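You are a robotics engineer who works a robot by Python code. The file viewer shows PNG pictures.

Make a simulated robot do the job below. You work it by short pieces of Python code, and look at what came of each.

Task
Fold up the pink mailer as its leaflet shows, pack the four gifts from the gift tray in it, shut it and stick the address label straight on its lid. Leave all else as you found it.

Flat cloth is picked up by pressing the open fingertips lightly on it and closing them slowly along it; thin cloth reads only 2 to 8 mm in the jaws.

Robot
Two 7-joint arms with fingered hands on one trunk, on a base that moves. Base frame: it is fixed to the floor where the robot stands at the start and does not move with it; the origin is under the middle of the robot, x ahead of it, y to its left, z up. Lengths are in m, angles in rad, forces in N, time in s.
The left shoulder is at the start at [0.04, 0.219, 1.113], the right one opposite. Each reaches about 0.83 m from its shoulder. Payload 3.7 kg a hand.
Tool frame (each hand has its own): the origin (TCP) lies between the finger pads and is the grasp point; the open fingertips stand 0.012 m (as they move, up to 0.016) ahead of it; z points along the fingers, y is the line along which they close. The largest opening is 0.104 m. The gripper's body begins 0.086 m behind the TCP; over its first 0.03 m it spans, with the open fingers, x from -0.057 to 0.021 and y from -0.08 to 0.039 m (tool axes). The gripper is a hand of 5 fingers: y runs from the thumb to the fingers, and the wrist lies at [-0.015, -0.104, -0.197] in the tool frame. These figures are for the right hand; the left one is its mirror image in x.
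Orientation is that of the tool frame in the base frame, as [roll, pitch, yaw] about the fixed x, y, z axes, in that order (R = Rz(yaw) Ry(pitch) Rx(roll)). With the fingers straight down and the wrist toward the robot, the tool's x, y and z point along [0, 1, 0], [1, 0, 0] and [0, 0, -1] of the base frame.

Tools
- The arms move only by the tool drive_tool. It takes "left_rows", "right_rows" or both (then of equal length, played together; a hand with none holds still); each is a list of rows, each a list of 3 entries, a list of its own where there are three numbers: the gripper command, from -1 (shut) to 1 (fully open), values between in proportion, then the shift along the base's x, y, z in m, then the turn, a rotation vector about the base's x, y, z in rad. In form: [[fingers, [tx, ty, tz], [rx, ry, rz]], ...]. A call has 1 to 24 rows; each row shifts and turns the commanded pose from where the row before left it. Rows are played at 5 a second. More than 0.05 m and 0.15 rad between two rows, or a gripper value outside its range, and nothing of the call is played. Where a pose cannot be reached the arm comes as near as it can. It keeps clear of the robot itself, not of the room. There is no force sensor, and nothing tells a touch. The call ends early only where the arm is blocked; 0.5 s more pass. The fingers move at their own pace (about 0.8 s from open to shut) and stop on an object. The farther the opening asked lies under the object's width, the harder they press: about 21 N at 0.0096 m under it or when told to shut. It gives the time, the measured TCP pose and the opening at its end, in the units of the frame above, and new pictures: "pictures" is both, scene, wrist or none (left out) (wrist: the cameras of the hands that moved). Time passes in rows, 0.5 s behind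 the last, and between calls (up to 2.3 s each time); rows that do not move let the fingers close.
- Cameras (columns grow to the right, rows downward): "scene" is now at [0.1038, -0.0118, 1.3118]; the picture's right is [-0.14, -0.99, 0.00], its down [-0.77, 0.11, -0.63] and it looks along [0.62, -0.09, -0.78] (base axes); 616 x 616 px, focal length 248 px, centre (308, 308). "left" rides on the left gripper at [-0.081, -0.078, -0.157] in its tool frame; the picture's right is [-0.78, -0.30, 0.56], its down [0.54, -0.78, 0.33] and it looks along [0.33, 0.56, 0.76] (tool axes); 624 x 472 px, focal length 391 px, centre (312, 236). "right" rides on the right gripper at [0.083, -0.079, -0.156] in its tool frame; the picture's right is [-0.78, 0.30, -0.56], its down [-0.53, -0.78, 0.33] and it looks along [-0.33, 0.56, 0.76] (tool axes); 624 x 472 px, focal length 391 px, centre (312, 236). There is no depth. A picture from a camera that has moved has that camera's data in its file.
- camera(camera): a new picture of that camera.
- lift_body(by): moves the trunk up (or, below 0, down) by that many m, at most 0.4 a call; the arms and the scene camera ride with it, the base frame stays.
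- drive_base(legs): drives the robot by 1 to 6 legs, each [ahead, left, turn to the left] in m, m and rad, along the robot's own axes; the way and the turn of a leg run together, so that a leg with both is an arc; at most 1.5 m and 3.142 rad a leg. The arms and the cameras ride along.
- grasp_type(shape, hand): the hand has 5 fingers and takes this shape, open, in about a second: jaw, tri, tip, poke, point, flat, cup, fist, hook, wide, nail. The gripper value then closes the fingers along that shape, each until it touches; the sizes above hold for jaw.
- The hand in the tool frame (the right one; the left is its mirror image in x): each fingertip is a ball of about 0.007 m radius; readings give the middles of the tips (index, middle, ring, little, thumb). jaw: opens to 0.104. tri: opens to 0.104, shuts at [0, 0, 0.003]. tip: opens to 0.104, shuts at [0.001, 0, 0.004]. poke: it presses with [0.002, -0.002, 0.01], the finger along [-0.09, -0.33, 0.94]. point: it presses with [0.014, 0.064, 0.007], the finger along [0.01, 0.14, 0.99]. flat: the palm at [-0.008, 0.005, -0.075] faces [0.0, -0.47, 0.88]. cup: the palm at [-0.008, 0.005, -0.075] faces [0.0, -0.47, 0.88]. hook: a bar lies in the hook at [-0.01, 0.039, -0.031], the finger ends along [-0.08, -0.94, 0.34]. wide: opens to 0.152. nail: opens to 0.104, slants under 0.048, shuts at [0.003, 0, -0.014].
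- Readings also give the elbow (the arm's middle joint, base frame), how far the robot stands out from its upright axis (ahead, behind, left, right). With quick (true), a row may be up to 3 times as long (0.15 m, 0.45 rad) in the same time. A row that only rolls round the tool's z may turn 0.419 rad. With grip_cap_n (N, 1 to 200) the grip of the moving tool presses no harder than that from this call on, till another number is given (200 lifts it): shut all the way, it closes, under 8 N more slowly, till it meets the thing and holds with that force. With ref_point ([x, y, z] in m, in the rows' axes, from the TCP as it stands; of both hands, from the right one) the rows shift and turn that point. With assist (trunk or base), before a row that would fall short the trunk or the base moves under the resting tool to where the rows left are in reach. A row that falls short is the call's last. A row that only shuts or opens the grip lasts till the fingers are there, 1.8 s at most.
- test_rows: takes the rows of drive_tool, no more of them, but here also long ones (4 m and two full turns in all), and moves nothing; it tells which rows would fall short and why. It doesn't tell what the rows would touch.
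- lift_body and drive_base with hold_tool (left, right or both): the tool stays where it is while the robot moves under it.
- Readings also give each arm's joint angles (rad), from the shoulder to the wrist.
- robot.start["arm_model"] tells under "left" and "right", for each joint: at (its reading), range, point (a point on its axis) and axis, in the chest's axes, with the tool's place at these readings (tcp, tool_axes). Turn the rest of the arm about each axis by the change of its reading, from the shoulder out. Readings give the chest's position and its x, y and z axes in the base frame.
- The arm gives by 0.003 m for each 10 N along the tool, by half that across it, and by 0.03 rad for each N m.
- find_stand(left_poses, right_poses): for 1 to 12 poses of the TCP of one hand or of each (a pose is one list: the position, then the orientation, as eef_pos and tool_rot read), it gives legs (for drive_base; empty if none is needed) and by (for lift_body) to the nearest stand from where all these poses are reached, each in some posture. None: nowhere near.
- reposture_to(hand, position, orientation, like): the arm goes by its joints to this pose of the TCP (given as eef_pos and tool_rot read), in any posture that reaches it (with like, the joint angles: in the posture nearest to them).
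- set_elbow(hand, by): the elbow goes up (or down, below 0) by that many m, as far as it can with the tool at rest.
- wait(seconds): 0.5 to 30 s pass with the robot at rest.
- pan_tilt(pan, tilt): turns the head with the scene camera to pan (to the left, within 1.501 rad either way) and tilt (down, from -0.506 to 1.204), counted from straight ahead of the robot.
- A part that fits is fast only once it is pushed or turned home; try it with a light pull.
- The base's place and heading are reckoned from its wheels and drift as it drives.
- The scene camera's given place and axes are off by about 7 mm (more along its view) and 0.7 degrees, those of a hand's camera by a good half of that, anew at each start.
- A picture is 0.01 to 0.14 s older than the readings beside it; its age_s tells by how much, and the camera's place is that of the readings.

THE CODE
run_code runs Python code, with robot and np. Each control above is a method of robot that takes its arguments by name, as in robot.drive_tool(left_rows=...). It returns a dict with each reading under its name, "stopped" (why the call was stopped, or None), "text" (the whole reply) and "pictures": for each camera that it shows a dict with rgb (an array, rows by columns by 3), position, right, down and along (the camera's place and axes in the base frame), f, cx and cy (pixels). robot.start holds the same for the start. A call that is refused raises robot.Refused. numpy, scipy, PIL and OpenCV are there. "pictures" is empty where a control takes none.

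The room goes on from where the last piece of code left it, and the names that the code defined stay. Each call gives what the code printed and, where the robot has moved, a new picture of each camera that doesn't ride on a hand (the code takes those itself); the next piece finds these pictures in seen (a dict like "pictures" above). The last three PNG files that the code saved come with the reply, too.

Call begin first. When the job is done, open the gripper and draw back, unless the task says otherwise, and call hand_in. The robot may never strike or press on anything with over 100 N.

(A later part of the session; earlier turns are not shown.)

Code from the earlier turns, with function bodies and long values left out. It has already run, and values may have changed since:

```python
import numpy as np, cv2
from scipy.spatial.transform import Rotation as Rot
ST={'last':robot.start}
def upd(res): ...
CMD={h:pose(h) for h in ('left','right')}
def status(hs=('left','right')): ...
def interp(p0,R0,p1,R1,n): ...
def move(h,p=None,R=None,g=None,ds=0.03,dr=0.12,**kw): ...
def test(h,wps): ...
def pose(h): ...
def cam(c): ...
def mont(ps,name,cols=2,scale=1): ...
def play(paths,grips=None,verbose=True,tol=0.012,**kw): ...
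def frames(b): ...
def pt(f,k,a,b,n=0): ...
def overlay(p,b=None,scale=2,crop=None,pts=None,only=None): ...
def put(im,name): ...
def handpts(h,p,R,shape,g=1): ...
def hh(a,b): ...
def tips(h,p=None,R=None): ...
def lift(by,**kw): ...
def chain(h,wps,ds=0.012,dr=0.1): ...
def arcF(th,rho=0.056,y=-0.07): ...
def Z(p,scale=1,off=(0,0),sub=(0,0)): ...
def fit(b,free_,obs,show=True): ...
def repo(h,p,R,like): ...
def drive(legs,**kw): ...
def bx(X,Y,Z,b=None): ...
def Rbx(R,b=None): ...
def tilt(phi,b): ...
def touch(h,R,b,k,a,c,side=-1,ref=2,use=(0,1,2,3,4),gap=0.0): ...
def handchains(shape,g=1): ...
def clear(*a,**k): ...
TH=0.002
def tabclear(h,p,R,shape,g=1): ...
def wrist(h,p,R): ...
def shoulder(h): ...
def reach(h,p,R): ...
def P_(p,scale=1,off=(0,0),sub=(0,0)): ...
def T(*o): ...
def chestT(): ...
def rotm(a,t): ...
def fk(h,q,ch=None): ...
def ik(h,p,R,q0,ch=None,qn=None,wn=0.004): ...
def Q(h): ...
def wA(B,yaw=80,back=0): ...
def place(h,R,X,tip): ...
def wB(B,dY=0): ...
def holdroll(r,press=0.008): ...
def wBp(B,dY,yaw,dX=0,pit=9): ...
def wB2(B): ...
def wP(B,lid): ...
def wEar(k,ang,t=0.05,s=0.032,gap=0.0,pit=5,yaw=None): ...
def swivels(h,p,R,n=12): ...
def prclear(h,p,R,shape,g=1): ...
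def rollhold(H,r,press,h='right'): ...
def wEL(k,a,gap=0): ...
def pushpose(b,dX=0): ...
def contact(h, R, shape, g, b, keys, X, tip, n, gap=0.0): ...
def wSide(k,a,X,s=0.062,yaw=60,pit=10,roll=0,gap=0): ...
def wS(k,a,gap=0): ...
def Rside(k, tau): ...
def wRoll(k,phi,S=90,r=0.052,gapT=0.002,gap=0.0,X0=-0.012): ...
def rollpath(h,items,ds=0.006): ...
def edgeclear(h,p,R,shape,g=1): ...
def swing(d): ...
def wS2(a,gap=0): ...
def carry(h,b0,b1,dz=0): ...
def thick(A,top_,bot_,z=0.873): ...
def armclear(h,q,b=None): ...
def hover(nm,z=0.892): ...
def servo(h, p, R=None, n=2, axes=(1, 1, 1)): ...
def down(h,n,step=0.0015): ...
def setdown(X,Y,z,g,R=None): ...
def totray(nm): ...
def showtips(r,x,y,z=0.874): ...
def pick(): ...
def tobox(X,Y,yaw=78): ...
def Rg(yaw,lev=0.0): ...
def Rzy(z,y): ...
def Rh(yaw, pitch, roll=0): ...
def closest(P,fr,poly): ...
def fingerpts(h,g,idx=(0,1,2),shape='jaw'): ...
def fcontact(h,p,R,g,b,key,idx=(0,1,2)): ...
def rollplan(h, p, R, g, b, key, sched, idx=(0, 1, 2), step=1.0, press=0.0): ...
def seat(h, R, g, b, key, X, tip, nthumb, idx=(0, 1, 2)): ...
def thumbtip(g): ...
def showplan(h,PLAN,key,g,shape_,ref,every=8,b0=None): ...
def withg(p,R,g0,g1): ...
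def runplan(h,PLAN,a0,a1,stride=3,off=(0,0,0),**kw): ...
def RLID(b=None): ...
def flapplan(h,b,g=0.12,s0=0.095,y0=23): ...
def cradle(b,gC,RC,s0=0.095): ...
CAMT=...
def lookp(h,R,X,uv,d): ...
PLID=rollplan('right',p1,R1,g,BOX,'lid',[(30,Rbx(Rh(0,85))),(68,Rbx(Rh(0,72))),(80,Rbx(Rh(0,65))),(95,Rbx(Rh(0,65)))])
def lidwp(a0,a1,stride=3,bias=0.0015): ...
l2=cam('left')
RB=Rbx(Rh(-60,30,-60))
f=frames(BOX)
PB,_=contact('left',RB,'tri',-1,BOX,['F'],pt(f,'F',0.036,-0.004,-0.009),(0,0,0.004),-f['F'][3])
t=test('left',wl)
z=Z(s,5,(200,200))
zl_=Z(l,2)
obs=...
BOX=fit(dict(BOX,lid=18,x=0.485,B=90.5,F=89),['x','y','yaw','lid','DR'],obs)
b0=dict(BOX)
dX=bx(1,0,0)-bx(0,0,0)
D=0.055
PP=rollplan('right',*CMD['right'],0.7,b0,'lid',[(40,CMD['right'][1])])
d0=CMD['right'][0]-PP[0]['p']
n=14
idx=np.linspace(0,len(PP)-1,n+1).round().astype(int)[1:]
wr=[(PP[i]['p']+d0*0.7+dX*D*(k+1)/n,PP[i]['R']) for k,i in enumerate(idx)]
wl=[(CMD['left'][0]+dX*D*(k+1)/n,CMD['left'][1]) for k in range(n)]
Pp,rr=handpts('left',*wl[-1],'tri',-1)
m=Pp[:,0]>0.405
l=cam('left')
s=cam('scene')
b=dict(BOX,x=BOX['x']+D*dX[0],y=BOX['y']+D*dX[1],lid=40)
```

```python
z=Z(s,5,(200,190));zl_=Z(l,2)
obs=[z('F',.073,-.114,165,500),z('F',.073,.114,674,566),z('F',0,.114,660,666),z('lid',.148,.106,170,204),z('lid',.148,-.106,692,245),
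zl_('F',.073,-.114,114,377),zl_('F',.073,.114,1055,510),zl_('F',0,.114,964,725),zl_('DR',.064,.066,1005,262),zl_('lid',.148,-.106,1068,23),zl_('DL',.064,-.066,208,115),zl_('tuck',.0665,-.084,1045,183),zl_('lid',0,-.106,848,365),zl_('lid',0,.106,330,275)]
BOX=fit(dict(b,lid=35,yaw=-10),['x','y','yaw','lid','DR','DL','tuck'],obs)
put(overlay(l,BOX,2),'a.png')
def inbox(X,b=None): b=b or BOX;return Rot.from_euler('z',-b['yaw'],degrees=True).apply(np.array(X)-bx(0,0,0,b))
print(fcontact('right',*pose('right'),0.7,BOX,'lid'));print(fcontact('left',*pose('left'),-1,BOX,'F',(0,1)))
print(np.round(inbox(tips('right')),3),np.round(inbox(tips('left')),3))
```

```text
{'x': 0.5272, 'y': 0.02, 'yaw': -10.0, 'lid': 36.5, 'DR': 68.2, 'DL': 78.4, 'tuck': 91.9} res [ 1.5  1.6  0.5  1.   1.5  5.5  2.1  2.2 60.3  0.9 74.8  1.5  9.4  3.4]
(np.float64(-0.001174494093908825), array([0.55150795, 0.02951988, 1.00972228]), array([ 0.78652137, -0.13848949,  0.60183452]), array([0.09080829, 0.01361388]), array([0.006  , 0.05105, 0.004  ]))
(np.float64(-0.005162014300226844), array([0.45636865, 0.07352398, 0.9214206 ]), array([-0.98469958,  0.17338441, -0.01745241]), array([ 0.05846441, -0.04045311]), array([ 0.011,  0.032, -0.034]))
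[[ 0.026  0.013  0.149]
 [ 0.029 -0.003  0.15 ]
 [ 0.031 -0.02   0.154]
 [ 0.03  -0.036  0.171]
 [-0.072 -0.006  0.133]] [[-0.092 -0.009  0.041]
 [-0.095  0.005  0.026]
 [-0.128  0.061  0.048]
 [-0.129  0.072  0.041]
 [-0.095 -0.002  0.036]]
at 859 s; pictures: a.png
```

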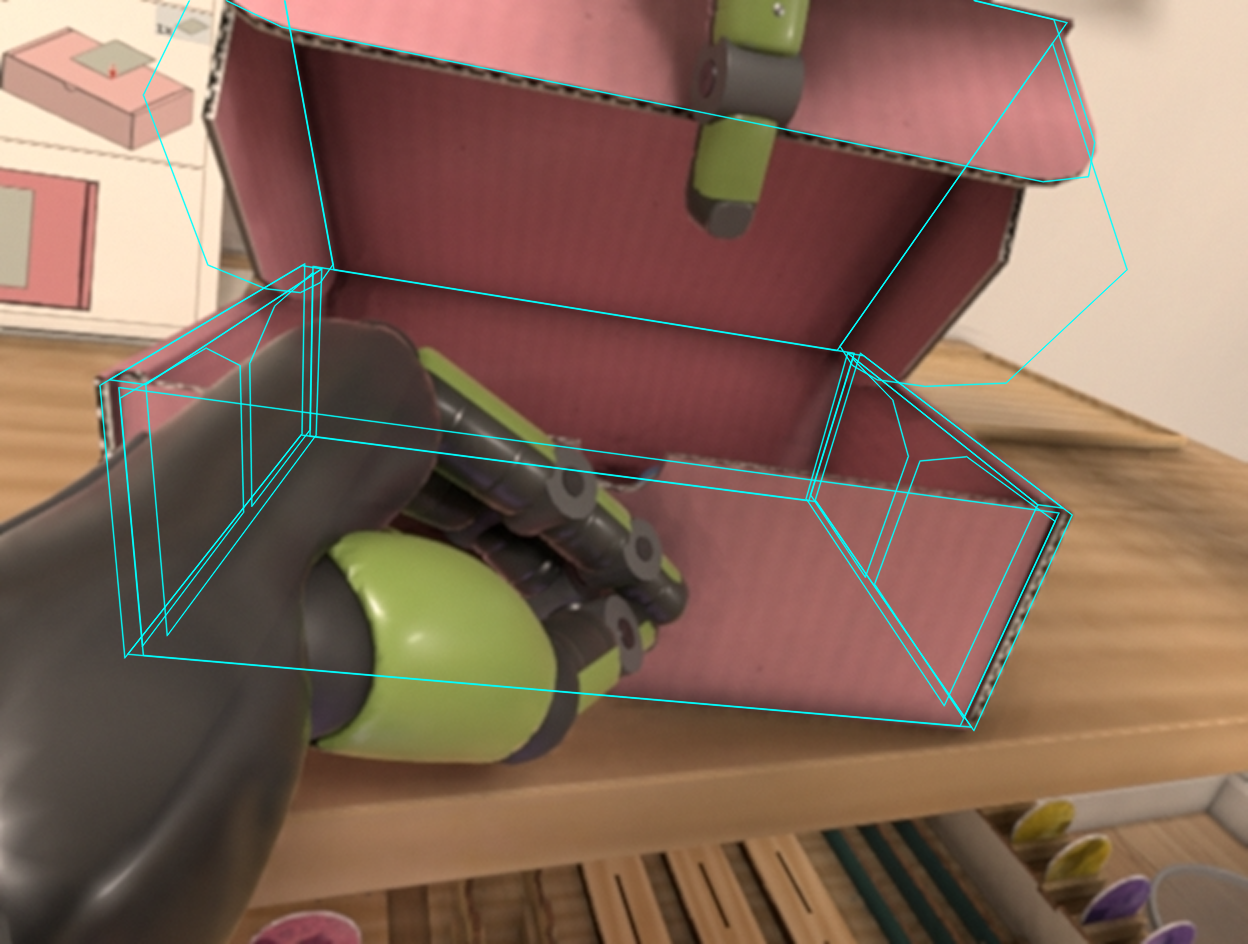

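```python
BOX['DR']=101.8;BOX['DL']=90.7
f=frames(BOX);RB2=Rbx(Rh(-33,22,-60))
PB2,_=contact('left',RB2,'tri',-1,BOX,['F'],pt(f,'F',0.030,0.012,-0.009),(0,0,0.004),-f['F'][3],gap=-0.004)
print(PB2,fcontact('left',PB2,RB2,-1,BOX,'F',(0,1)),reach('left',PB2,RB2))
PP=rollplan('right',*CMD['right'],0.7,BOX,'lid',[(58,Rbx(Rh(0,82)))])
d0=CMD['right'][0]-PP[0]['p']
n=12;idx=np.linspace(0,len(PP)-1,n+1).round().astype(int)[1:]
wr=[(PP[i]['p']+PP[i]['n']*-0.001,PP[i]['R']) for k,i in enumerate(idx)]
wl=interp(*CMD['left'],PB2,RB2,8);wl=wl+[wl[-1]]*4
Pp,rr=handpts('left',*wl[-1],'tri',-1);m=Pp[:,0]>0.405;print('table',(Pp[m,2]-rr[m]).min()-0.861,[hh(('left',)+a+('tri',-1),('right',)+c+('jaw',0.7)) for a,c in zip(wl,wr)],[clear('left',*a,'tri',-1,BOX,0.0) for a in wl])
showplan('right',PP,'lid',0.7,'jaw',f['lid'][0],10)
t1=test('left',wl);t2=test('right',wr)
```

```text
[0.43888637 0.0253932  0.89434973] (np.float64(-0.004008071073749408), array([0.44756143, 0.02135305, 0.90003927]), array([-0.98469958,  0.17338441, -0.01745241]), array([0.03707982, 0.01245467]), array([-0.006,  0.005,  0.004])) 0.329
table 0.006394318917519959 [np.float64(55.9), np.float64(53.9), np.float64(53.3), np.float64(51.3), np.float64(49.3), np.float64(48.7), np.float64(46.8), np.float64(44.9), np.float64(42.0), np.float64(39.2), np.float64(37.7), np.float64(34.9)] [{'F': -7.2}, {'F': -5.3}, {'F': -4.5}, {'F': -4.3}, {'F': -4.0}, {'F': -3.7}, {'F': -3.4}, {'F': -3.9}, {'F': -3.9}, {'F': -3.9}, {'F': -3.9}, {'F': -3.9}]
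46 [0.495 0.031 0.999] a [0.088 0.015] L [0.006 0.051 0.004] cone 89 {'lid': -0.0, 'tuck': -2.1} [ 1.76  0.12 -1.71  1.73  0.95 -1.56  1.76] 0.0
56 [0.486 0.036 0.988] a [0.087 0.015] L [0.006 0.051 0.004] cone 89 {'lid': 0.0, 'tuck': 8.6} [ 1.75  0.08 -1.71  1.71  0.96 -1.61  1.82] 0.0
58 [0.485 0.036 0.986] a [ 0.087 -0.002] L [-0.011  0.051  0.004] cone 89 {'lid': -0.0, 'tuck': 10.8} [ 1.74  0.07 -1.71  1.71  0.96 -1.62  1.83] 0.0
every row is in reach
left fingertips at the last pose, as now bent (base frame): [[0.547, -0.251, 0.902], [0.542, -0.241, 0.885], [0.492, -0.196, 0.897], [0.487, -0.188, 0.889], [0.543, -0.246, 0.894]]
every row is in reach
right fingertips at the last pose, as now bent (base frame): [[0.634, -0.226, 0.986], [0.634, -0.243, 0.987], [0.634, -0.26, 0.991], [0.63, -0.275, 1.008], [0.533, -0.227, 0.973]]
at 859 s; pictures: scene
```

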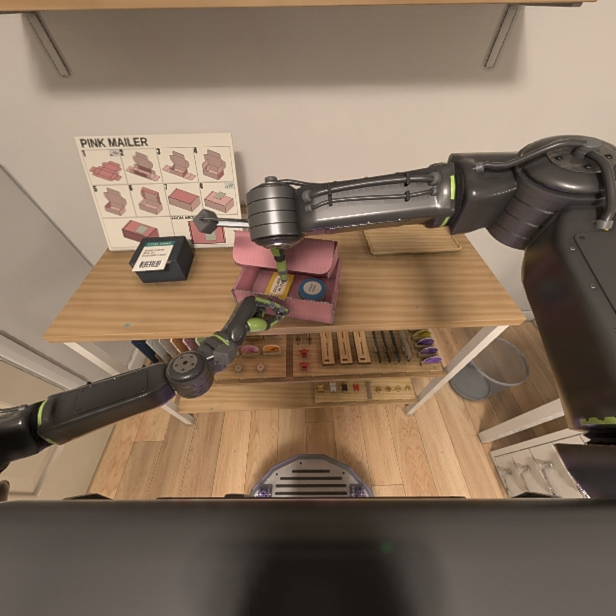

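```python
gs=[min(1,0.7+0.1*(k+1)) for k in range(n)]
wr2=[(p-R.apply([0,(gg-0.7)*0.023,0]),R) for (p,R),gg in zip(wr,gs)]
wl=interp(*CMD['left'],PB2+[0,0,0.005],RB2,8);wl=wl+[wl[-1]]*4
play({'left':wl,'right':wr2},{'right':gs});l=cam('left');s=cam('scene');r=cam('right')
b=dict(BOX,lid=58)
put(overlay(l,b,2),'a.png');put(overlay(s,b,5,(200,190,380,350)),'c.png');put(overlay(r,b,2),'b.png')
```

```text
left pos [0.4395 0.0232 0.8989] err mm [ 0.6 -2.2 -0.4] rot err [-0.001  0.004  0.003] open 0.0 q [0.31, 0.67, -1.14, 2.16, 2.19, 1.03, -0.74]
right pos [0.4759 0.0362 0.9843] err mm [-1.3 -1.4  0.3] rot err [-0.006 -0.003  0.006] open 0.0978 q [1.74, 0.07, -1.7, 1.74, 0.96, -1.64, 1.85]
at 862 s; pictures: scene, a.png, c.png, b.png
```

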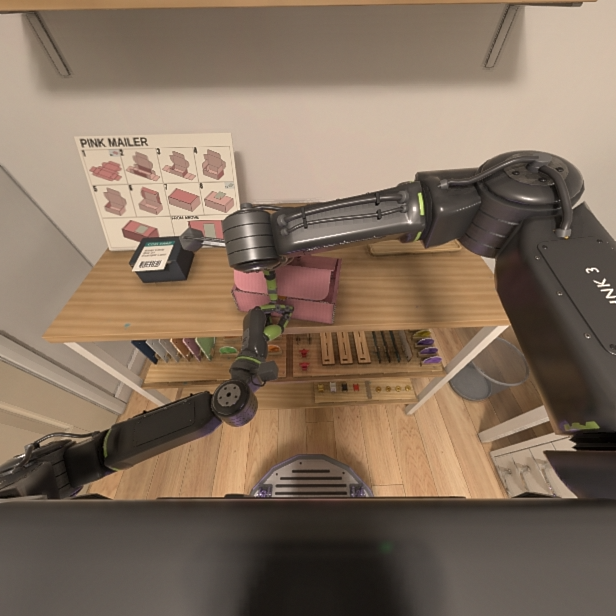

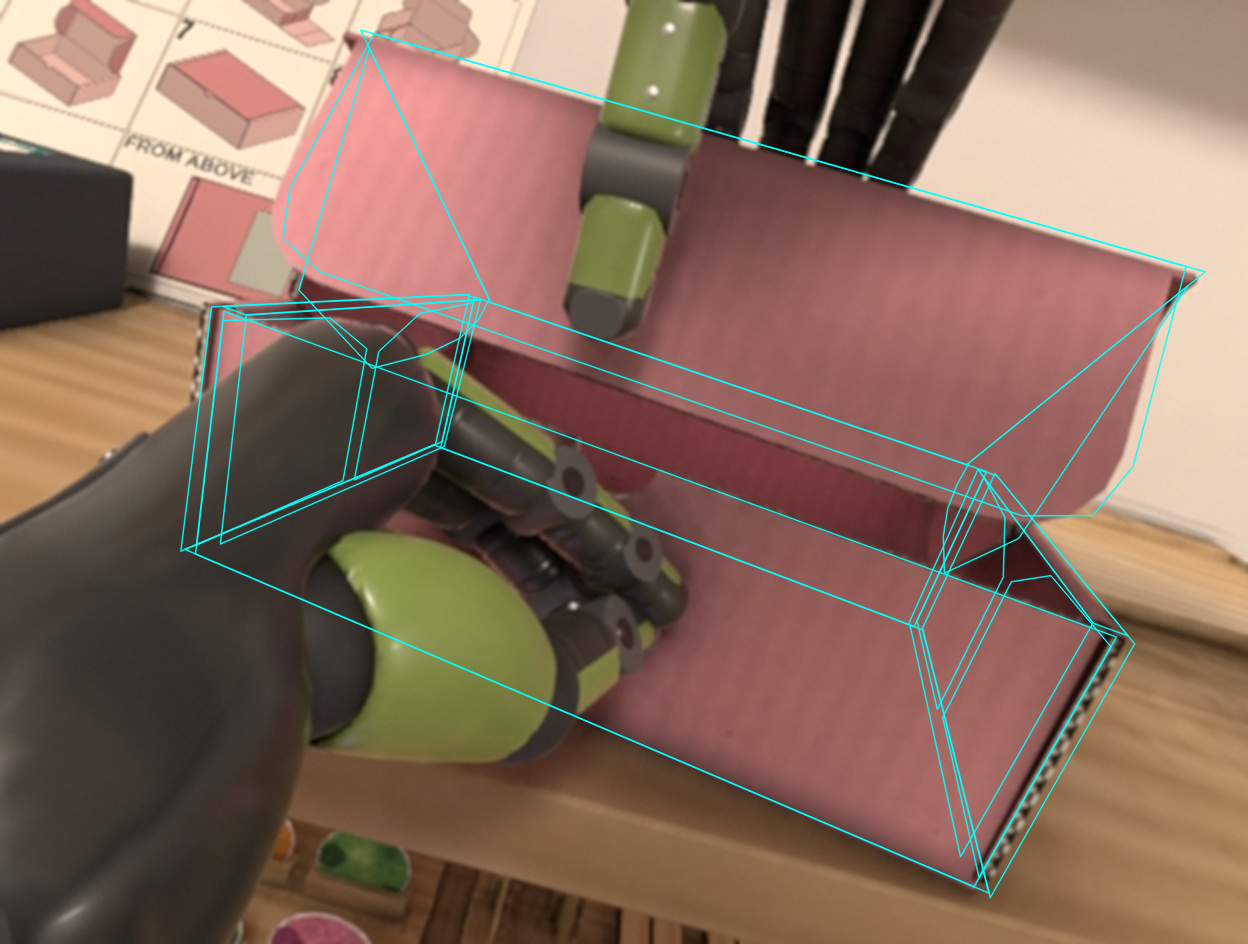

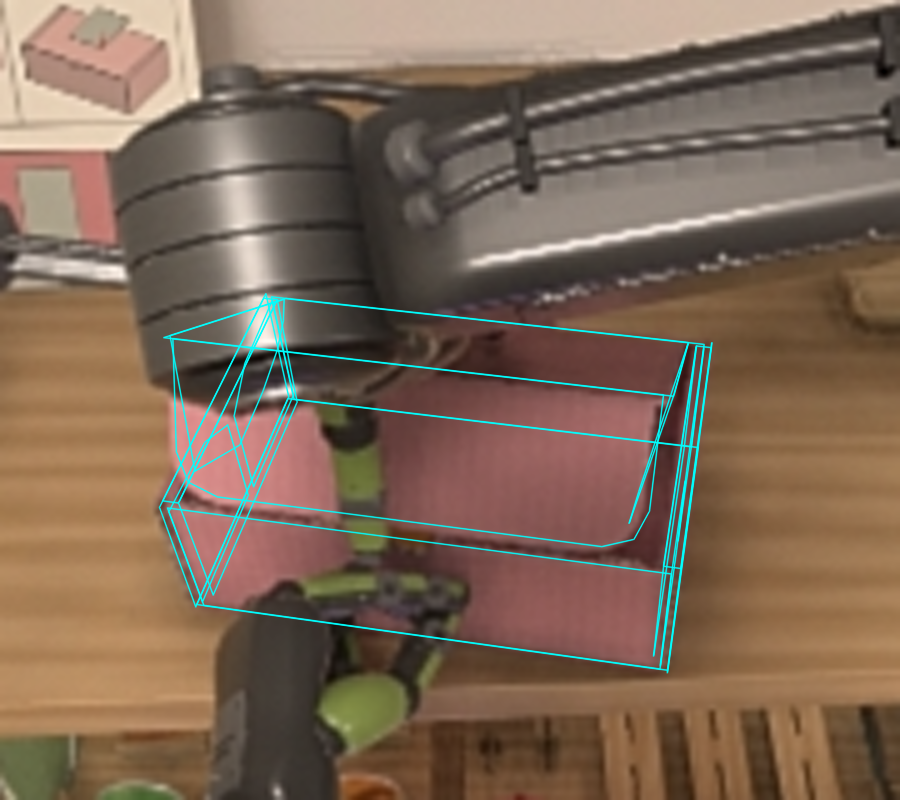

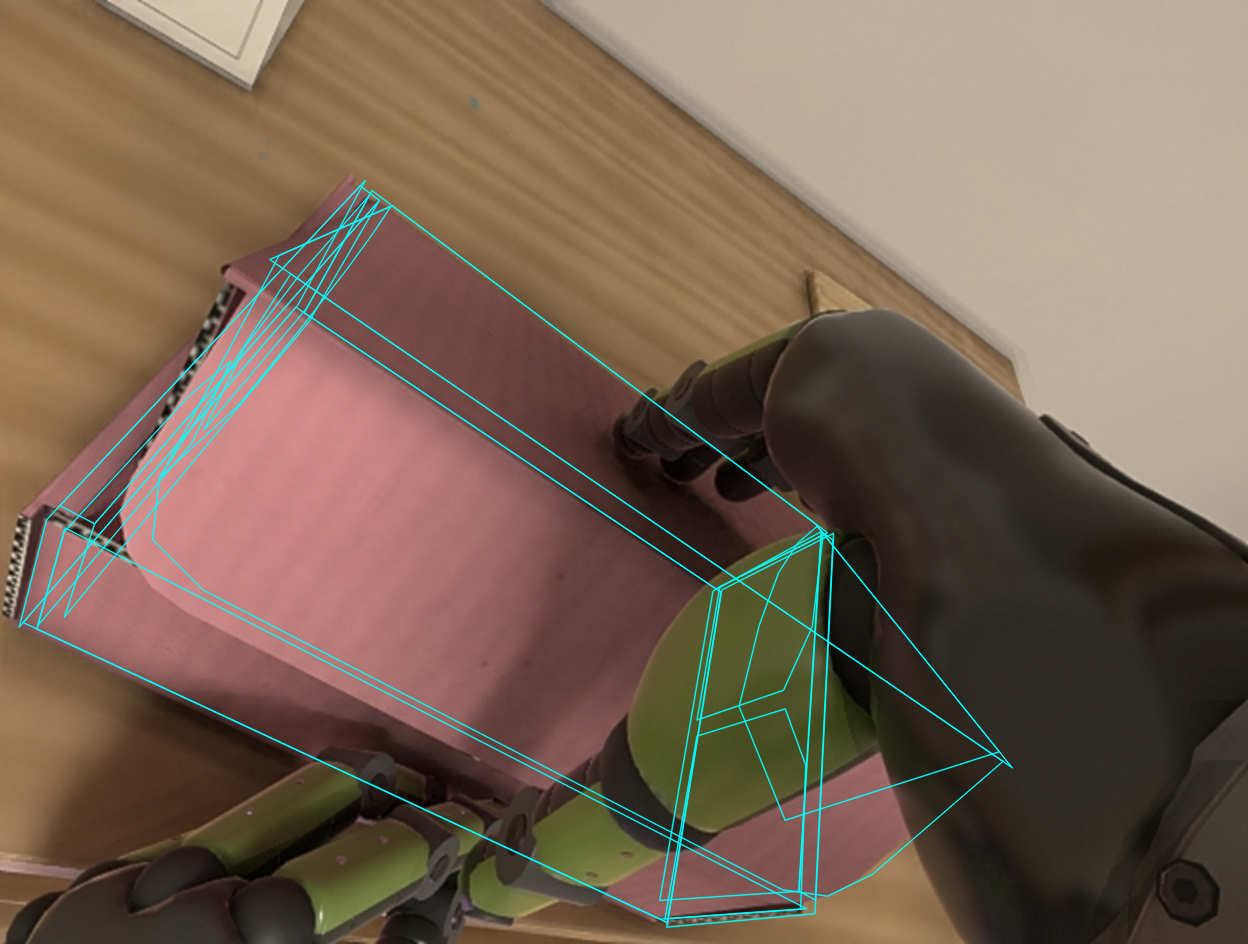

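```python
zl_=Z(l,2);zr=Z(r,2)
obs=[zl_('F',.073,-.114,222,310),zl_('F',.073,.114,1108,637),zl_('F',0,.114,972,885),zl_('lid',.148,-.106,1194,280),zl_('lid',.148,.106,350,40),zl_('tuck',.0665,-.084,1022,528),zl_('tuck',.0665,.084,315,287),
zr('lid',.148,.106,226,270),zr('F',.073,-.114,50,513),zr('tuck',.0665,.084,178,605),zr('base',-.076,.1177,8,618)]
BOX=fit(dict(BOX,lid=59),['x','y','yaw','lid','tuck','F'],obs)
f=frames(BOX);tp=tips('right');O,U,V,N=f['lid']
print([np.round([(t-O)@U,(t-O)@V,(t-O)@N],4) for t in tp])
def edge(b):
    f=frames(b);E=inbox(pt(f,'tuck',0.0665,0,-TH),b);Wt=inbox(pt(f,'F',0.073,0.03,0),b);H=inbox(f['lid'][0],b)
    return dict(edge=np.round(E,4),wall=np.round(Wt,4),r_edge=round(np.hypot(*(E-H)[[0,2]]),4),r_wall=round(np.hypot(*(Wt-H)[[0,2]]),4))
print(edge(BOX),edge(dict(BOX,tuck=103)))
FT=(tp[0]+tp[1])/2;print(FT,ST['last']['right_fingertips'])
```

```text
{'x': 0.5268, 'y': 0.0216, 'yaw': -10.3, 'lid': 59.5, 'tuck': 88.7, 'F': 89.7} res [ 1.5  1.7  2.9  1.9  1.4  4.8  8.7 10.9  5.3  0.6  3.6]
[array([ 0.0895,  0.0113, -0.0081]), array([ 0.0862, -0.0051, -0.009 ]), array([ 0.0874, -0.0224, -0.0153]), array([ 0.1016, -0.0372, -0.0291]), array([0.1807, 0.0047, 0.0605])]
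{'edge': array([-0.0891, -0.    ,  0.0913]), 'wall': array([-0.0763, -0.03  ,  0.073 ]), 'r_edge': np.float64(0.1655), 'r_wall': np.float64(0.1517)} {'edge': array([-0.0742, -0.    ,  0.0841]), 'wall': array([-0.0763, -0.03  ,  0.073 ]), 'r_edge': np.float64(0.1499), 'r_wall': np.float64(0.1517)}
[0.53085849 0.0240936  0.98738566] [[0.0055, 0.0546, 0.0043], [-0.0109, 0.0575, 0.0057], [-0.0283, 0.0603, 0.0001], [-0.0431, 0.0575, -0.0195], [0.0001, -0.0596, 0.0017]]
at 862 s; pictures: none, as the robot has not moved
```

```python
def pinchpose(b,FTw,a=0.028):
    f=frames(b);c=(FTw-f['lid'][0])@f['lid'][2]+0.0025
    Th=pt(f,'tuck',a,c,-TH-0.0075);d=inbox(FTw,b)-inbox(Th,b);L=np.hypot(d[0],d[2]);ang=np.degrees(np.arctan2(d[2],d[0]))
    return L,90-ang-np.degrees(0.0015/L)*-1
def ftpose(FTw,pitch,g):
    R=Rbx(Rh(0,pitch));return FTw-R.apply([-0.0025,0.0333+0.0255*g-(0.002 if g>0.8 else 0),0.0045]),R
for tk in (88.7,100,106): 
    L,pp=pinchpose(dict(BOX,tuck=tk),FT);print(tk,round(L,4),round(pp,1),'g',round((L/2-0.0335)/0.026,2))
FTc=FT+(CMD['right'][0]-pose('right')[0])
items=[ftpose(FTc,pp,gg)+(gg,) for pp,gg in ((85,0.8),(88,0.6),(90,0.4))]
print([clear('right',p,R,'jaw',gg,BOX,0.02) for p,R,gg in items],hh(('left',)+CMD['left']+('tri',-1),('right',)+items[-1][:2]+('jaw',0.4)))
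play(*rollpath('right',items,0.003));print(ST['last']['right_fingertips'])
RL=Rbx(Rh(-100,25,-90));PL=lookp('left',RL,bx(-0.06,0.05,0.085),(470,330),0.33);print(PL,prclear('left',PL,RL,'tri',-1),reach('left',PL,RL),np.round(inbox(PL+RL.apply(CAMT['left'][0])),3))
l=cam('left');put(overlay(l,BOX,2),'a.png')
```

```text
88.7 0.0791 93.8 g 0.23
100 0.0749 90.9 g 0.15
106 0.0724 89.5 g 0.1
[{'lid': 0.2, 'tuck': 17.4}, {'lid': 0.1, 'tuck': 11.8}, {'lid': 0.0, 'tuck': 4.7}] 47.6
right pos [0.4886 0.0338 0.9907] err mm [-1.2 -2.  -0.8] rot err [-0.005 -0.003  0.002] open 0.0905 q [1.73, 0.09, -1.65, 1.62, 1.08, -1.6, 1.72]
[[0.0056, 0.0483, 0.0053], [-0.0106, 0.0544, 0.004], [-0.0282, 0.049, 0.0002], [-0.043, 0.0498, -0.0152], [0.001, -0.0446, 0.0046]]
[0.5355902  0.23275139 0.98197926] 11.8 0.543 [-0.087  0.329  0.259]
at 864 s; pictures: scene, a.png
```

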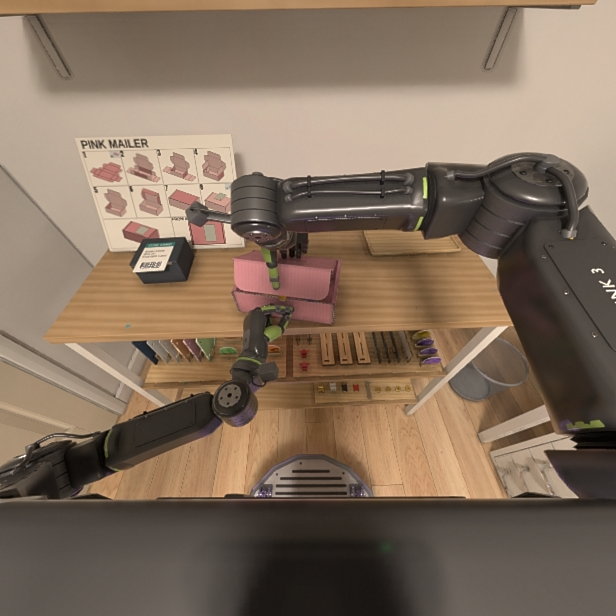

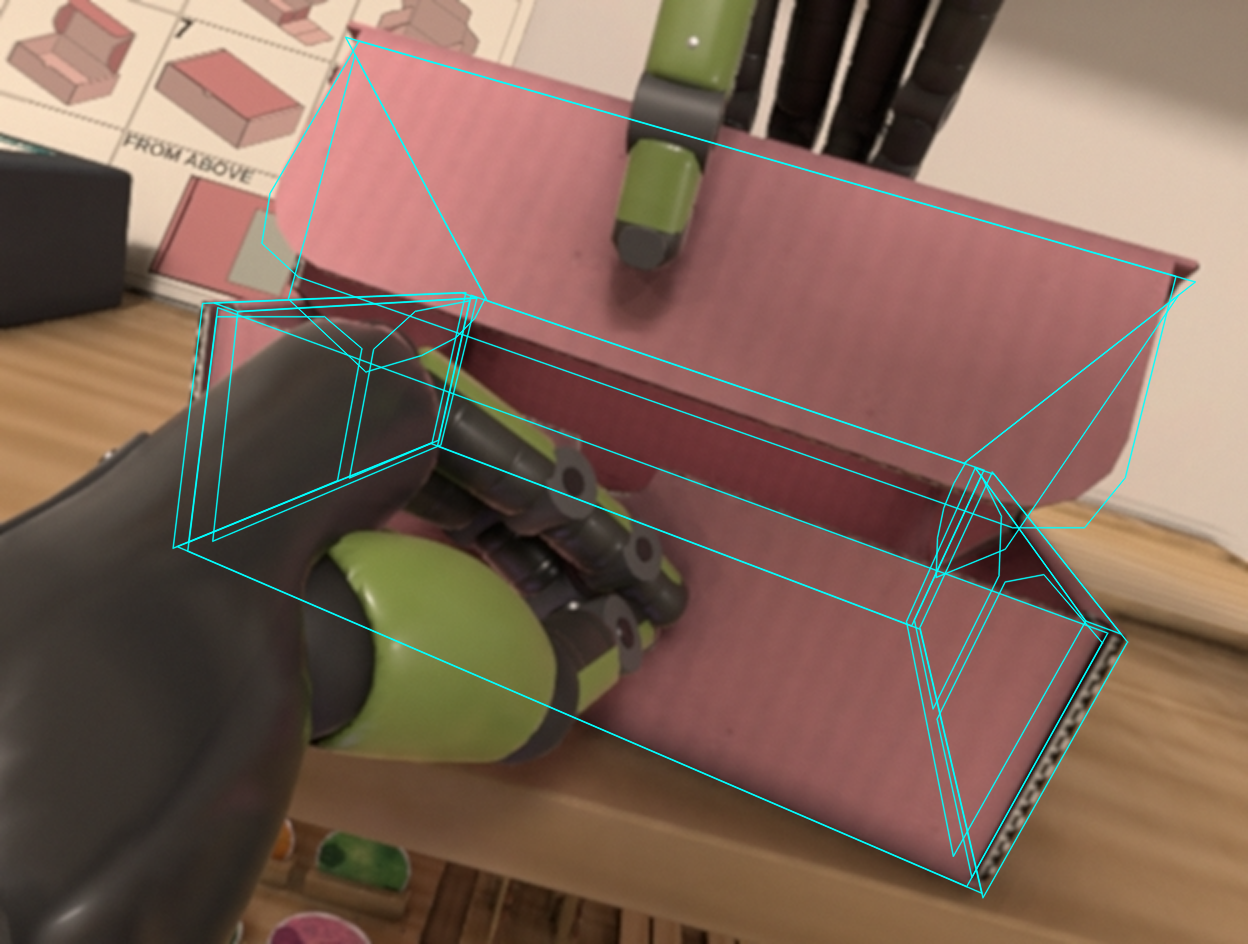

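```python
items=[ftpose(FTc+[0,0,-0.001*k],pp,gg)+(gg,) for k,(pp,gg) in enumerate(((90,0.25),(89.5,0.1)))]
pa,ga=rollpath('right',items,0.002)
play(pa,ga);move('left',CMD['left'][0]-0.006*dX,verbose=False)
upd(robot.wait(seconds=1));status();print(ST['last']['right_fingertips'])
l=cam('left');r=cam('right');s=cam('scene')
b=dict(BOX,tuck=104)
put(overlay(l,None,2),'a.png');put(overlay(r,None,2),'b.png');put(overlay(s,b,5,(200,190,380,350)),'c.png')
```

```text
right pos [0.496  0.0304 0.9912] err mm [-1.4 -4.   1. ] rot err [-0.003 -0.009  0.001] open 0.0609 q [1.72, 0.09, -1.65, 1.61, 1.06, -1.58, 1.7]
left pos [0.4346 0.0247 0.9001] err mm [ 1.7 -1.4  0.8] rot err [-0.002  0.004  0.002] open 0.0 q [0.3, 0.67, -1.14, 2.16, 2.17, 1.03, -0.73]
right pos [0.496  0.0304 0.9907] err mm [-1.4 -4.   0.5] rot err [-0.003 -0.009  0.001] open 0.0589 q [1.72, 0.09, -1.65, 1.61, 1.06, -1.58, 1.7]
[[0.0057, 0.0374, 0.0045], [-0.0105, 0.0407, 0.0039], [-0.0268, 0.0336, 0.0], [-0.0414, 0.0364, -0.0126], [-0.0002, -0.0349, 0.0033]]
at 868 s; pictures: scene, a.png, b.png, c.png
```

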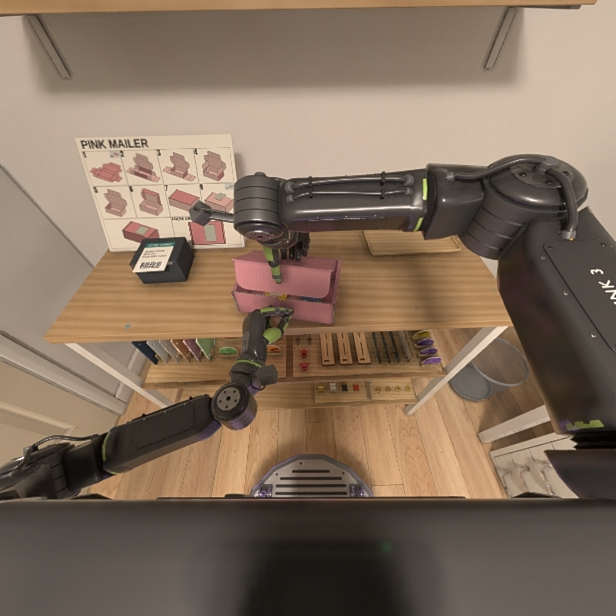

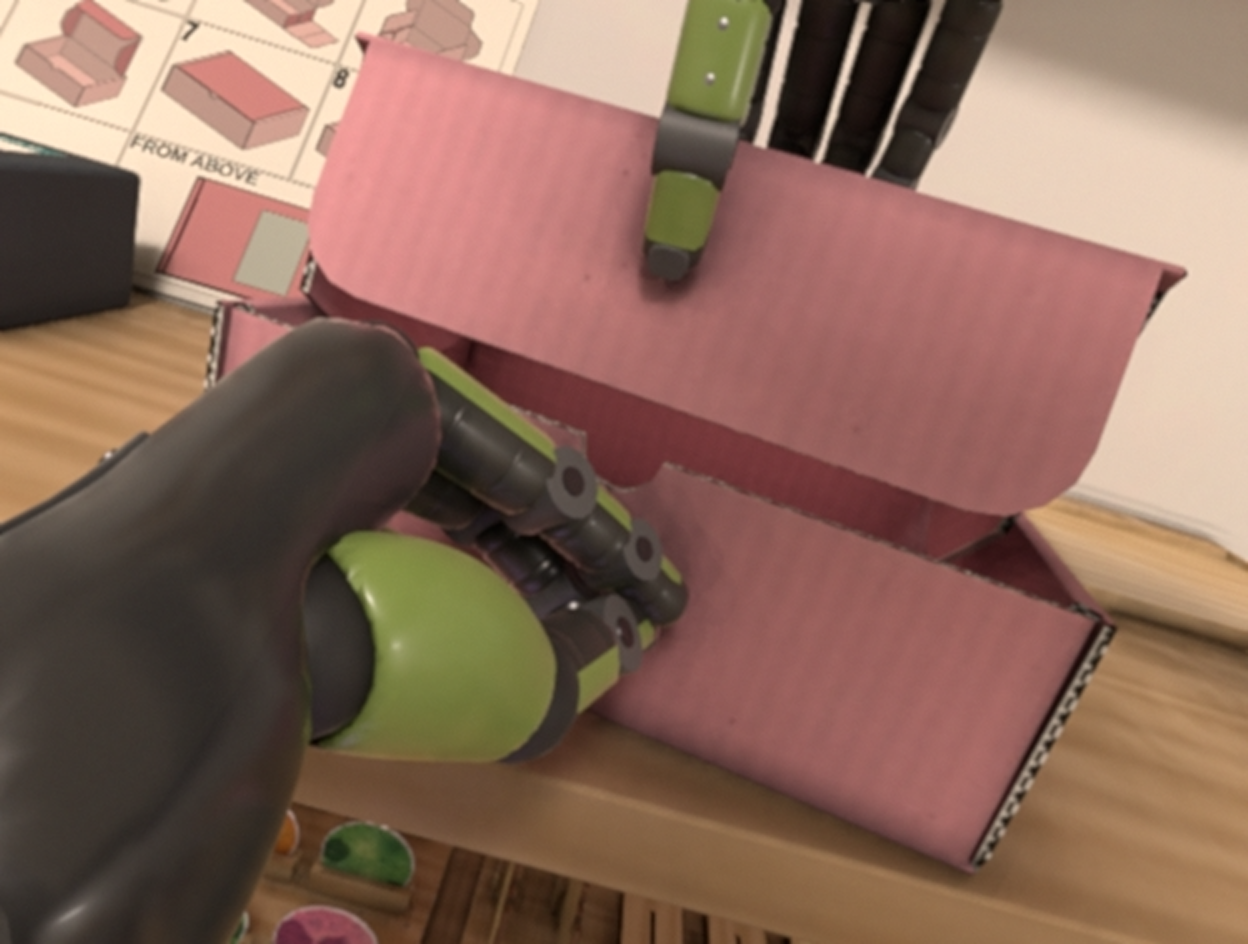

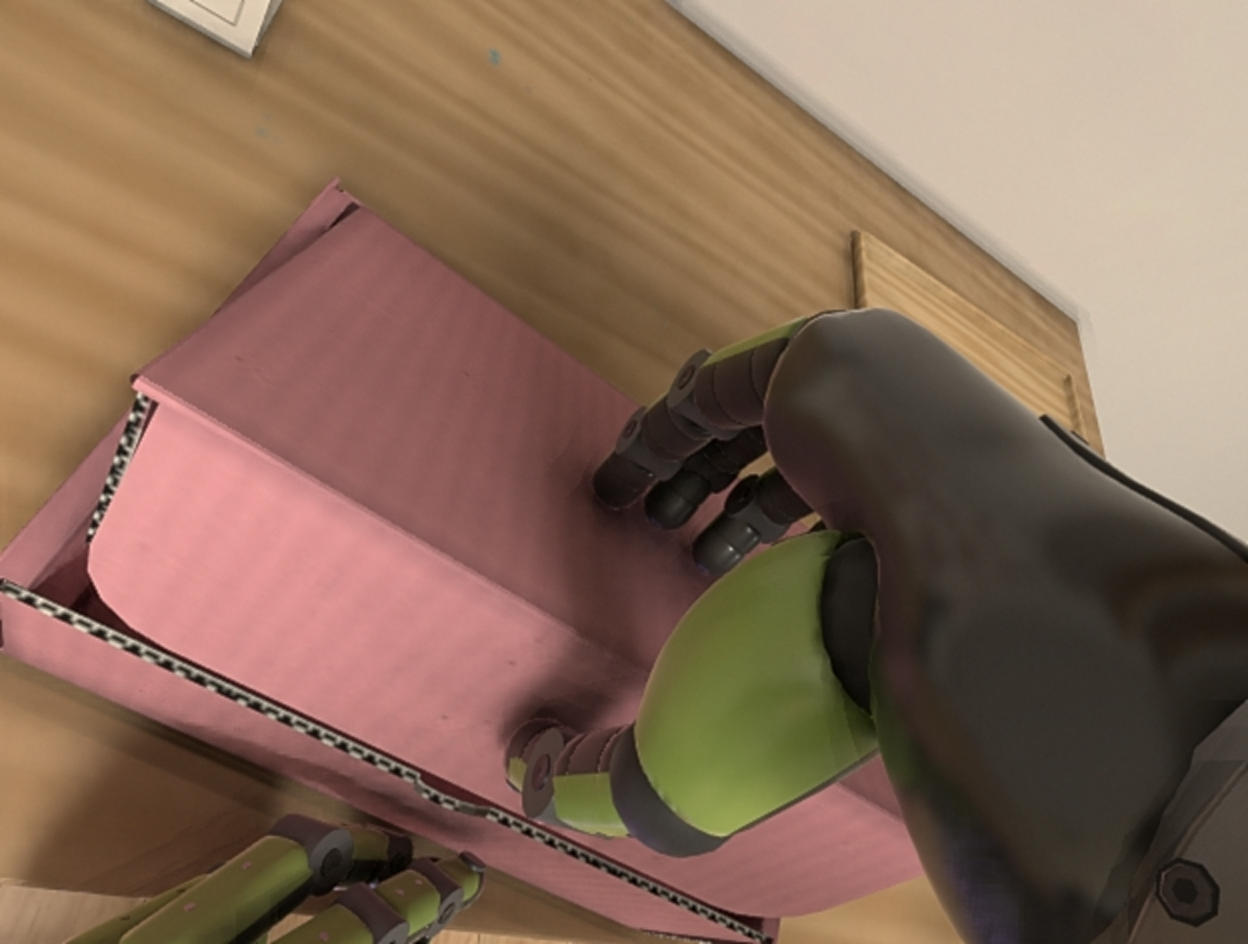

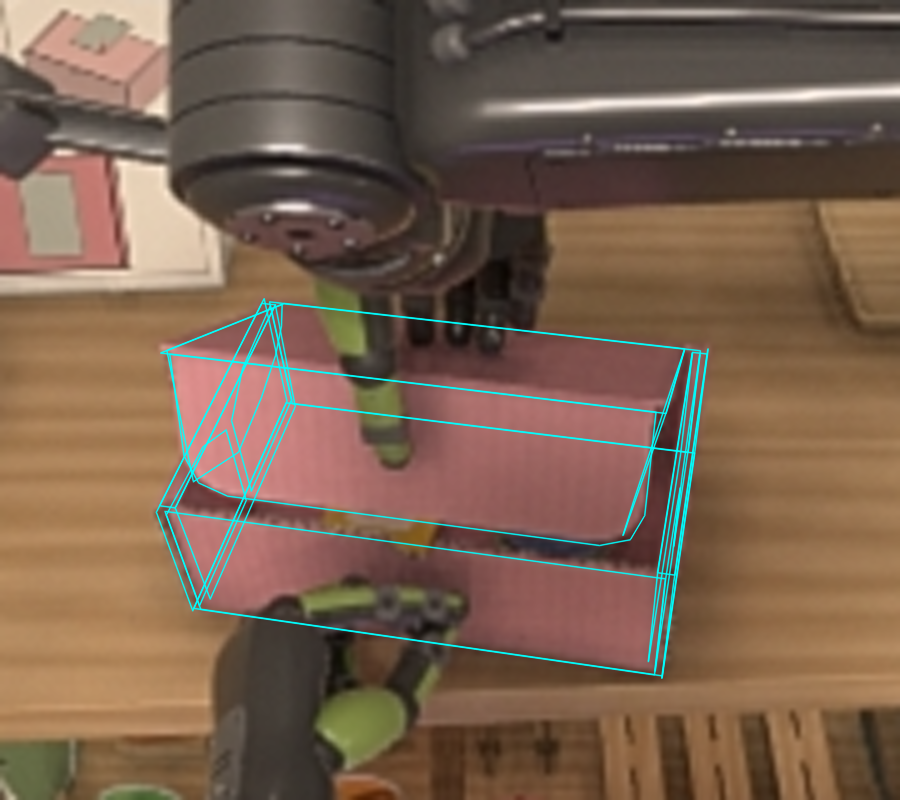

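```python
zl_=Z(l,2);zr=Z(r,2)
obs=[zl_('F',.073,-.114,232,306),zl_('F',.073,.114,1094,620),zl_('F',0,.114,968,868),zl_('lid',.148,-.106,1183,275),zl_('lid',.148,.106,360,40),zl_('tuck',.0665,-.08,995,514),zl_('tuck',.0665,.08,362,300),
zr('lid',.148,.106,135,382),zr('lid',0,.106,352,205),zr('F',.073,-.114,5,587),zr('F',.073,.114,772,938),zr('tuck',.0665,.08,140,634),zr('tuck',.0665,-.08,775,917)]
BOX=fit(dict(BOX,tuck=103),['x','y','yaw','lid','tuck','F','B'],obs)
print(edge(BOX));f=frames(BOX);tp=tips('right')
O,U,V,N=f['tuck'];print('thumb',np.round([(tp[4]-O)@U,(tp[4]-O)@V,(tp[4]-O)@N],4))
put(overlay(r,BOX,2,only=['F','tuck','lid']),'b.png')
```

```text
{'x': 0.5284, 'y': 0.0224, 'yaw': -10.0, 'lid': 58.6, 'tuck': 99.6, 'F': 91.1, 'B': 90.8} res [ 1.   1.8  5.3  0.9  3.4 14.4  8.4  8.7  9.8  3.7  3.1 19.4 26.3]
{'edge': array([-0.0781, -0.    ,  0.0871]), 'wall': array([-0.0746, -0.03  ,  0.073 ]), 'r_edge': np.float64(0.1538), 'r_wall': np.float64(0.1496)}
thumb [ 0.0287  0.0022 -0.006 ]
at 868 s; pictures: b.png
```

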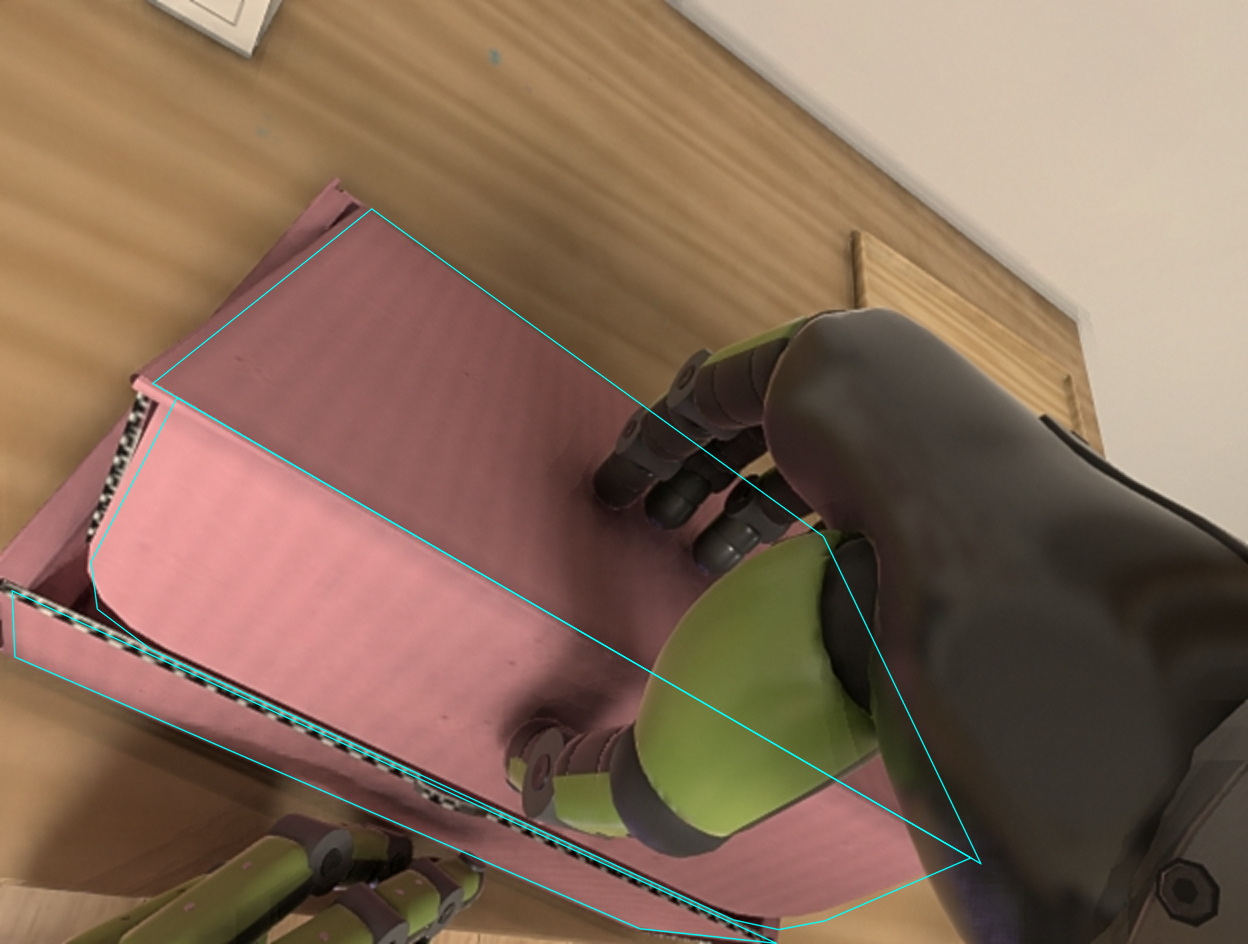

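```python
p,R=ftpose(FTc+[0,0,-0.001],89,0.02)
play(*rollpath('right',[(p,R,0.02)],0.001));print(ST['last']['right_fingertips'])
r0=cam('right')
BOX.update(lid=59,tuck=106,F=89.5,B=90.5)
def aboutHinge(p,R,deg,b=None):
    O,U,V,N=frames(b or BOX)['lid'];Rr=Rot.from_rotvec(-V*np.radians(deg));return O+Rr.apply(p-O),Rr*R
print(aboutHinge(p,R,8)[0]-p)
base_=CMD['right']
wr=[aboutHinge(*base_,a) for a in (1.5,3,4.5,6,7.5)]
print(hh(('left',)+CMD['left']+('tri',-1),('right',)+wr[-1]+('jaw',0.02)))
play({'right':wr});print(ST['last']['right_fingertips'])
l=cam('left');r=cam('right')
mont([overlay(r0,None,1.5,(0,230,460,472)),overlay(r,None,1.5,(0,230,460,472))],'b.png',1);put(overlay(l,None,2),'a.png')
```

```text
right pos [0.4967 0.0307 0.9895] err mm [-2.6 -3.1 -0.4] rot err [-0.003  0.     0.003] open 0.0572 q [1.72, 0.09, -1.66, 1.61, 1.06, -1.58, 1.7]
[[0.0053, 0.0358, 0.0041], [-0.0106, 0.0398, 0.0034], [-0.0269, 0.0317, 0.0002], [-0.042, 0.0339, -0.0113], [-0.0005, -0.0336, 0.0034]]
[-0.00637828  0.00112128 -0.0152872 ]
41.4
right pos [0.4916 0.034  0.9752] err mm [-1.6 -0.9 -0.4] rot err [-0.004 -0.003  0.001] open 0.0545 q [1.71, 0.08, -1.72, 1.71, 0.92, -1.61, 1.83]
[[0.0057, 0.0349, 0.0042], [-0.0109, 0.0378, 0.003], [-0.0269, 0.0317, 0.0002], [-0.0416, 0.0319, -0.0121], [0.0005, -0.0327, 0.0028]]
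at 871 s; pictures: scene, b.png, a.png
```

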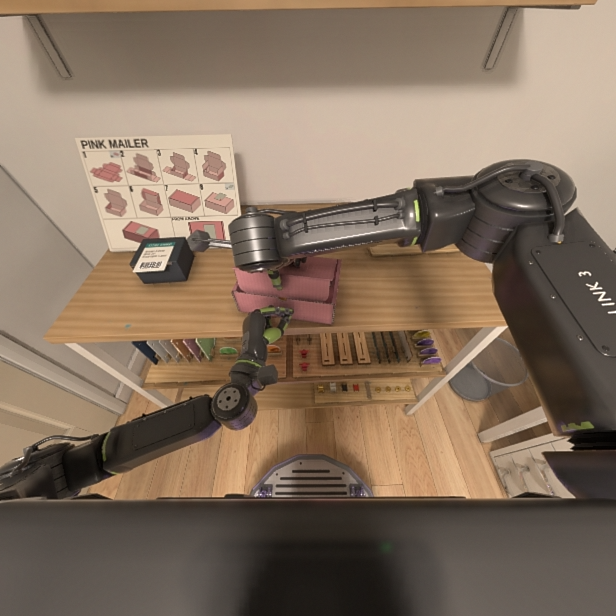

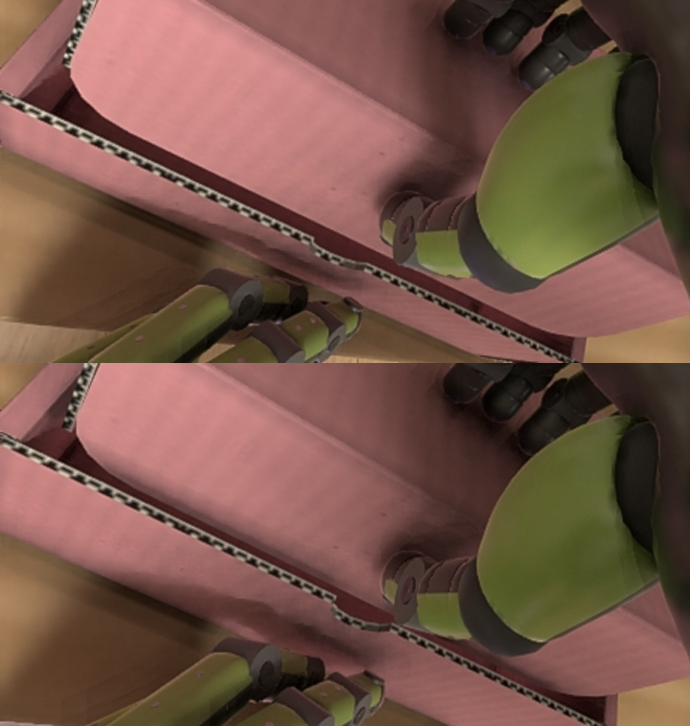

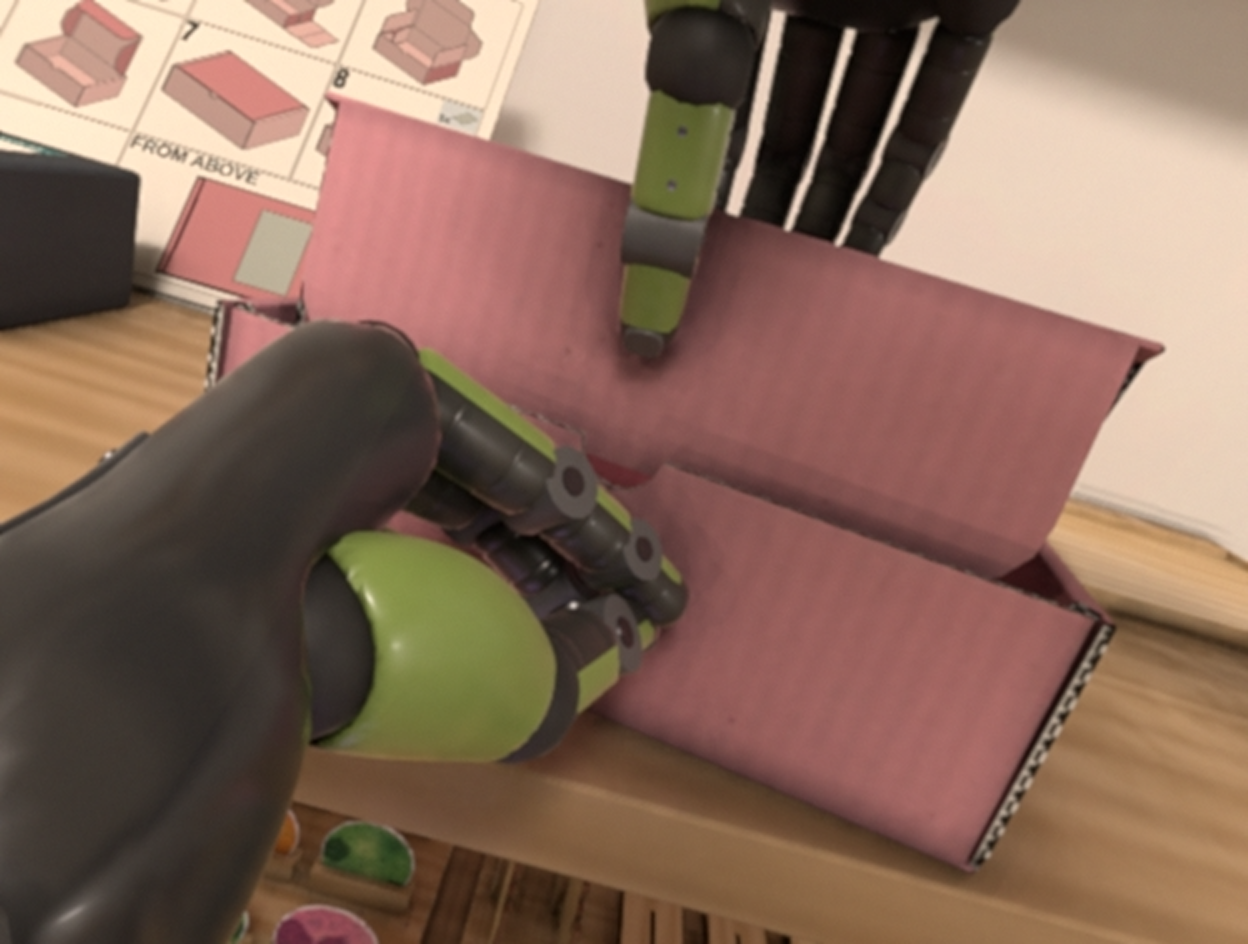

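```python
wr=[aboutHinge(*base_,a) for a in (9,10.5,12,13.5)]
play({'right':wr});print(ST['last']['right_fingertips'])
l0=cam('left')
p,R=CMD['right'];FT2=p+R.apply([-0.0025,0.036,0.004]);print(np.round(inbox(FT2),4),np.round(inbox(tips('right')[4]),4))
items=[ftpose(FT2+[0,0,-0.0005],pp,gg)+(gg,) for pp,gg in ((80,0.2),(90,0.35),(98,0.4))]
b=dict(BOX,lid=73,tuck=100)
print([clear('right',p,R,'jaw',gg,b,0.02) for p,R,gg in items],[np.round(inbox(p+R.apply(thumbtip(gg))),3) for p,R,gg in items])
play(*rollpath('right',items,0.003));print(ST['last']['right_fingertips'])
l=cam('left');r=cam('right')
mont([overlay(l0,None,1),overlay(l,b,1)],'a.png',2);put(overlay(r,None,2),'b.png')
```

```text
right pos [0.487  0.0334 0.9626] err mm [-2.8 -2.2 -1.1] rot err [ 0.001 -0.007  0.   ] open 0.0544 q [1.7, 0.05, -1.8, 1.76, 0.8, -1.64, 1.95]
[[0.0057, 0.0349, 0.0042], [-0.0108, 0.0379, 0.0036], [-0.0275, 0.0312, 0.0002], [-0.0416, 0.0319, -0.0121], [-0.0005, -0.0336, 0.0032]]
[-0.0045  0.0037  0.1058] [-0.0744  0.0031  0.0879]
[{'F': 12.7, 'lid': -0.5, 'tuck': 1.8}, {'lid': -0.3, 'tuck': 11.9}, {'lid': -0.2, 'tuck': 14.8}] [array([-0.081,  0.006,  0.093]), array([-0.089,  0.006,  0.107]), array([-0.091,  0.006,  0.119])]
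right pos [0.4815 0.0355 0.978 ] err mm [-1.8 -1.2 -0.8] rot err [-0.003 -0.006 -0.001] open 0.0759 q [1.68, 0.1, -1.61, 1.56, 1.16, -1.58, 1.64]
[[0.0061, 0.0441, 0.0041], [-0.0106, 0.0458, 0.0046], [-0.0269, 0.0442, 0.0], [-0.0432, 0.044, -0.0127], [-0.0005, -0.0436, 0.0038]]
at 874 s; pictures: scene, a.png, b.png
```

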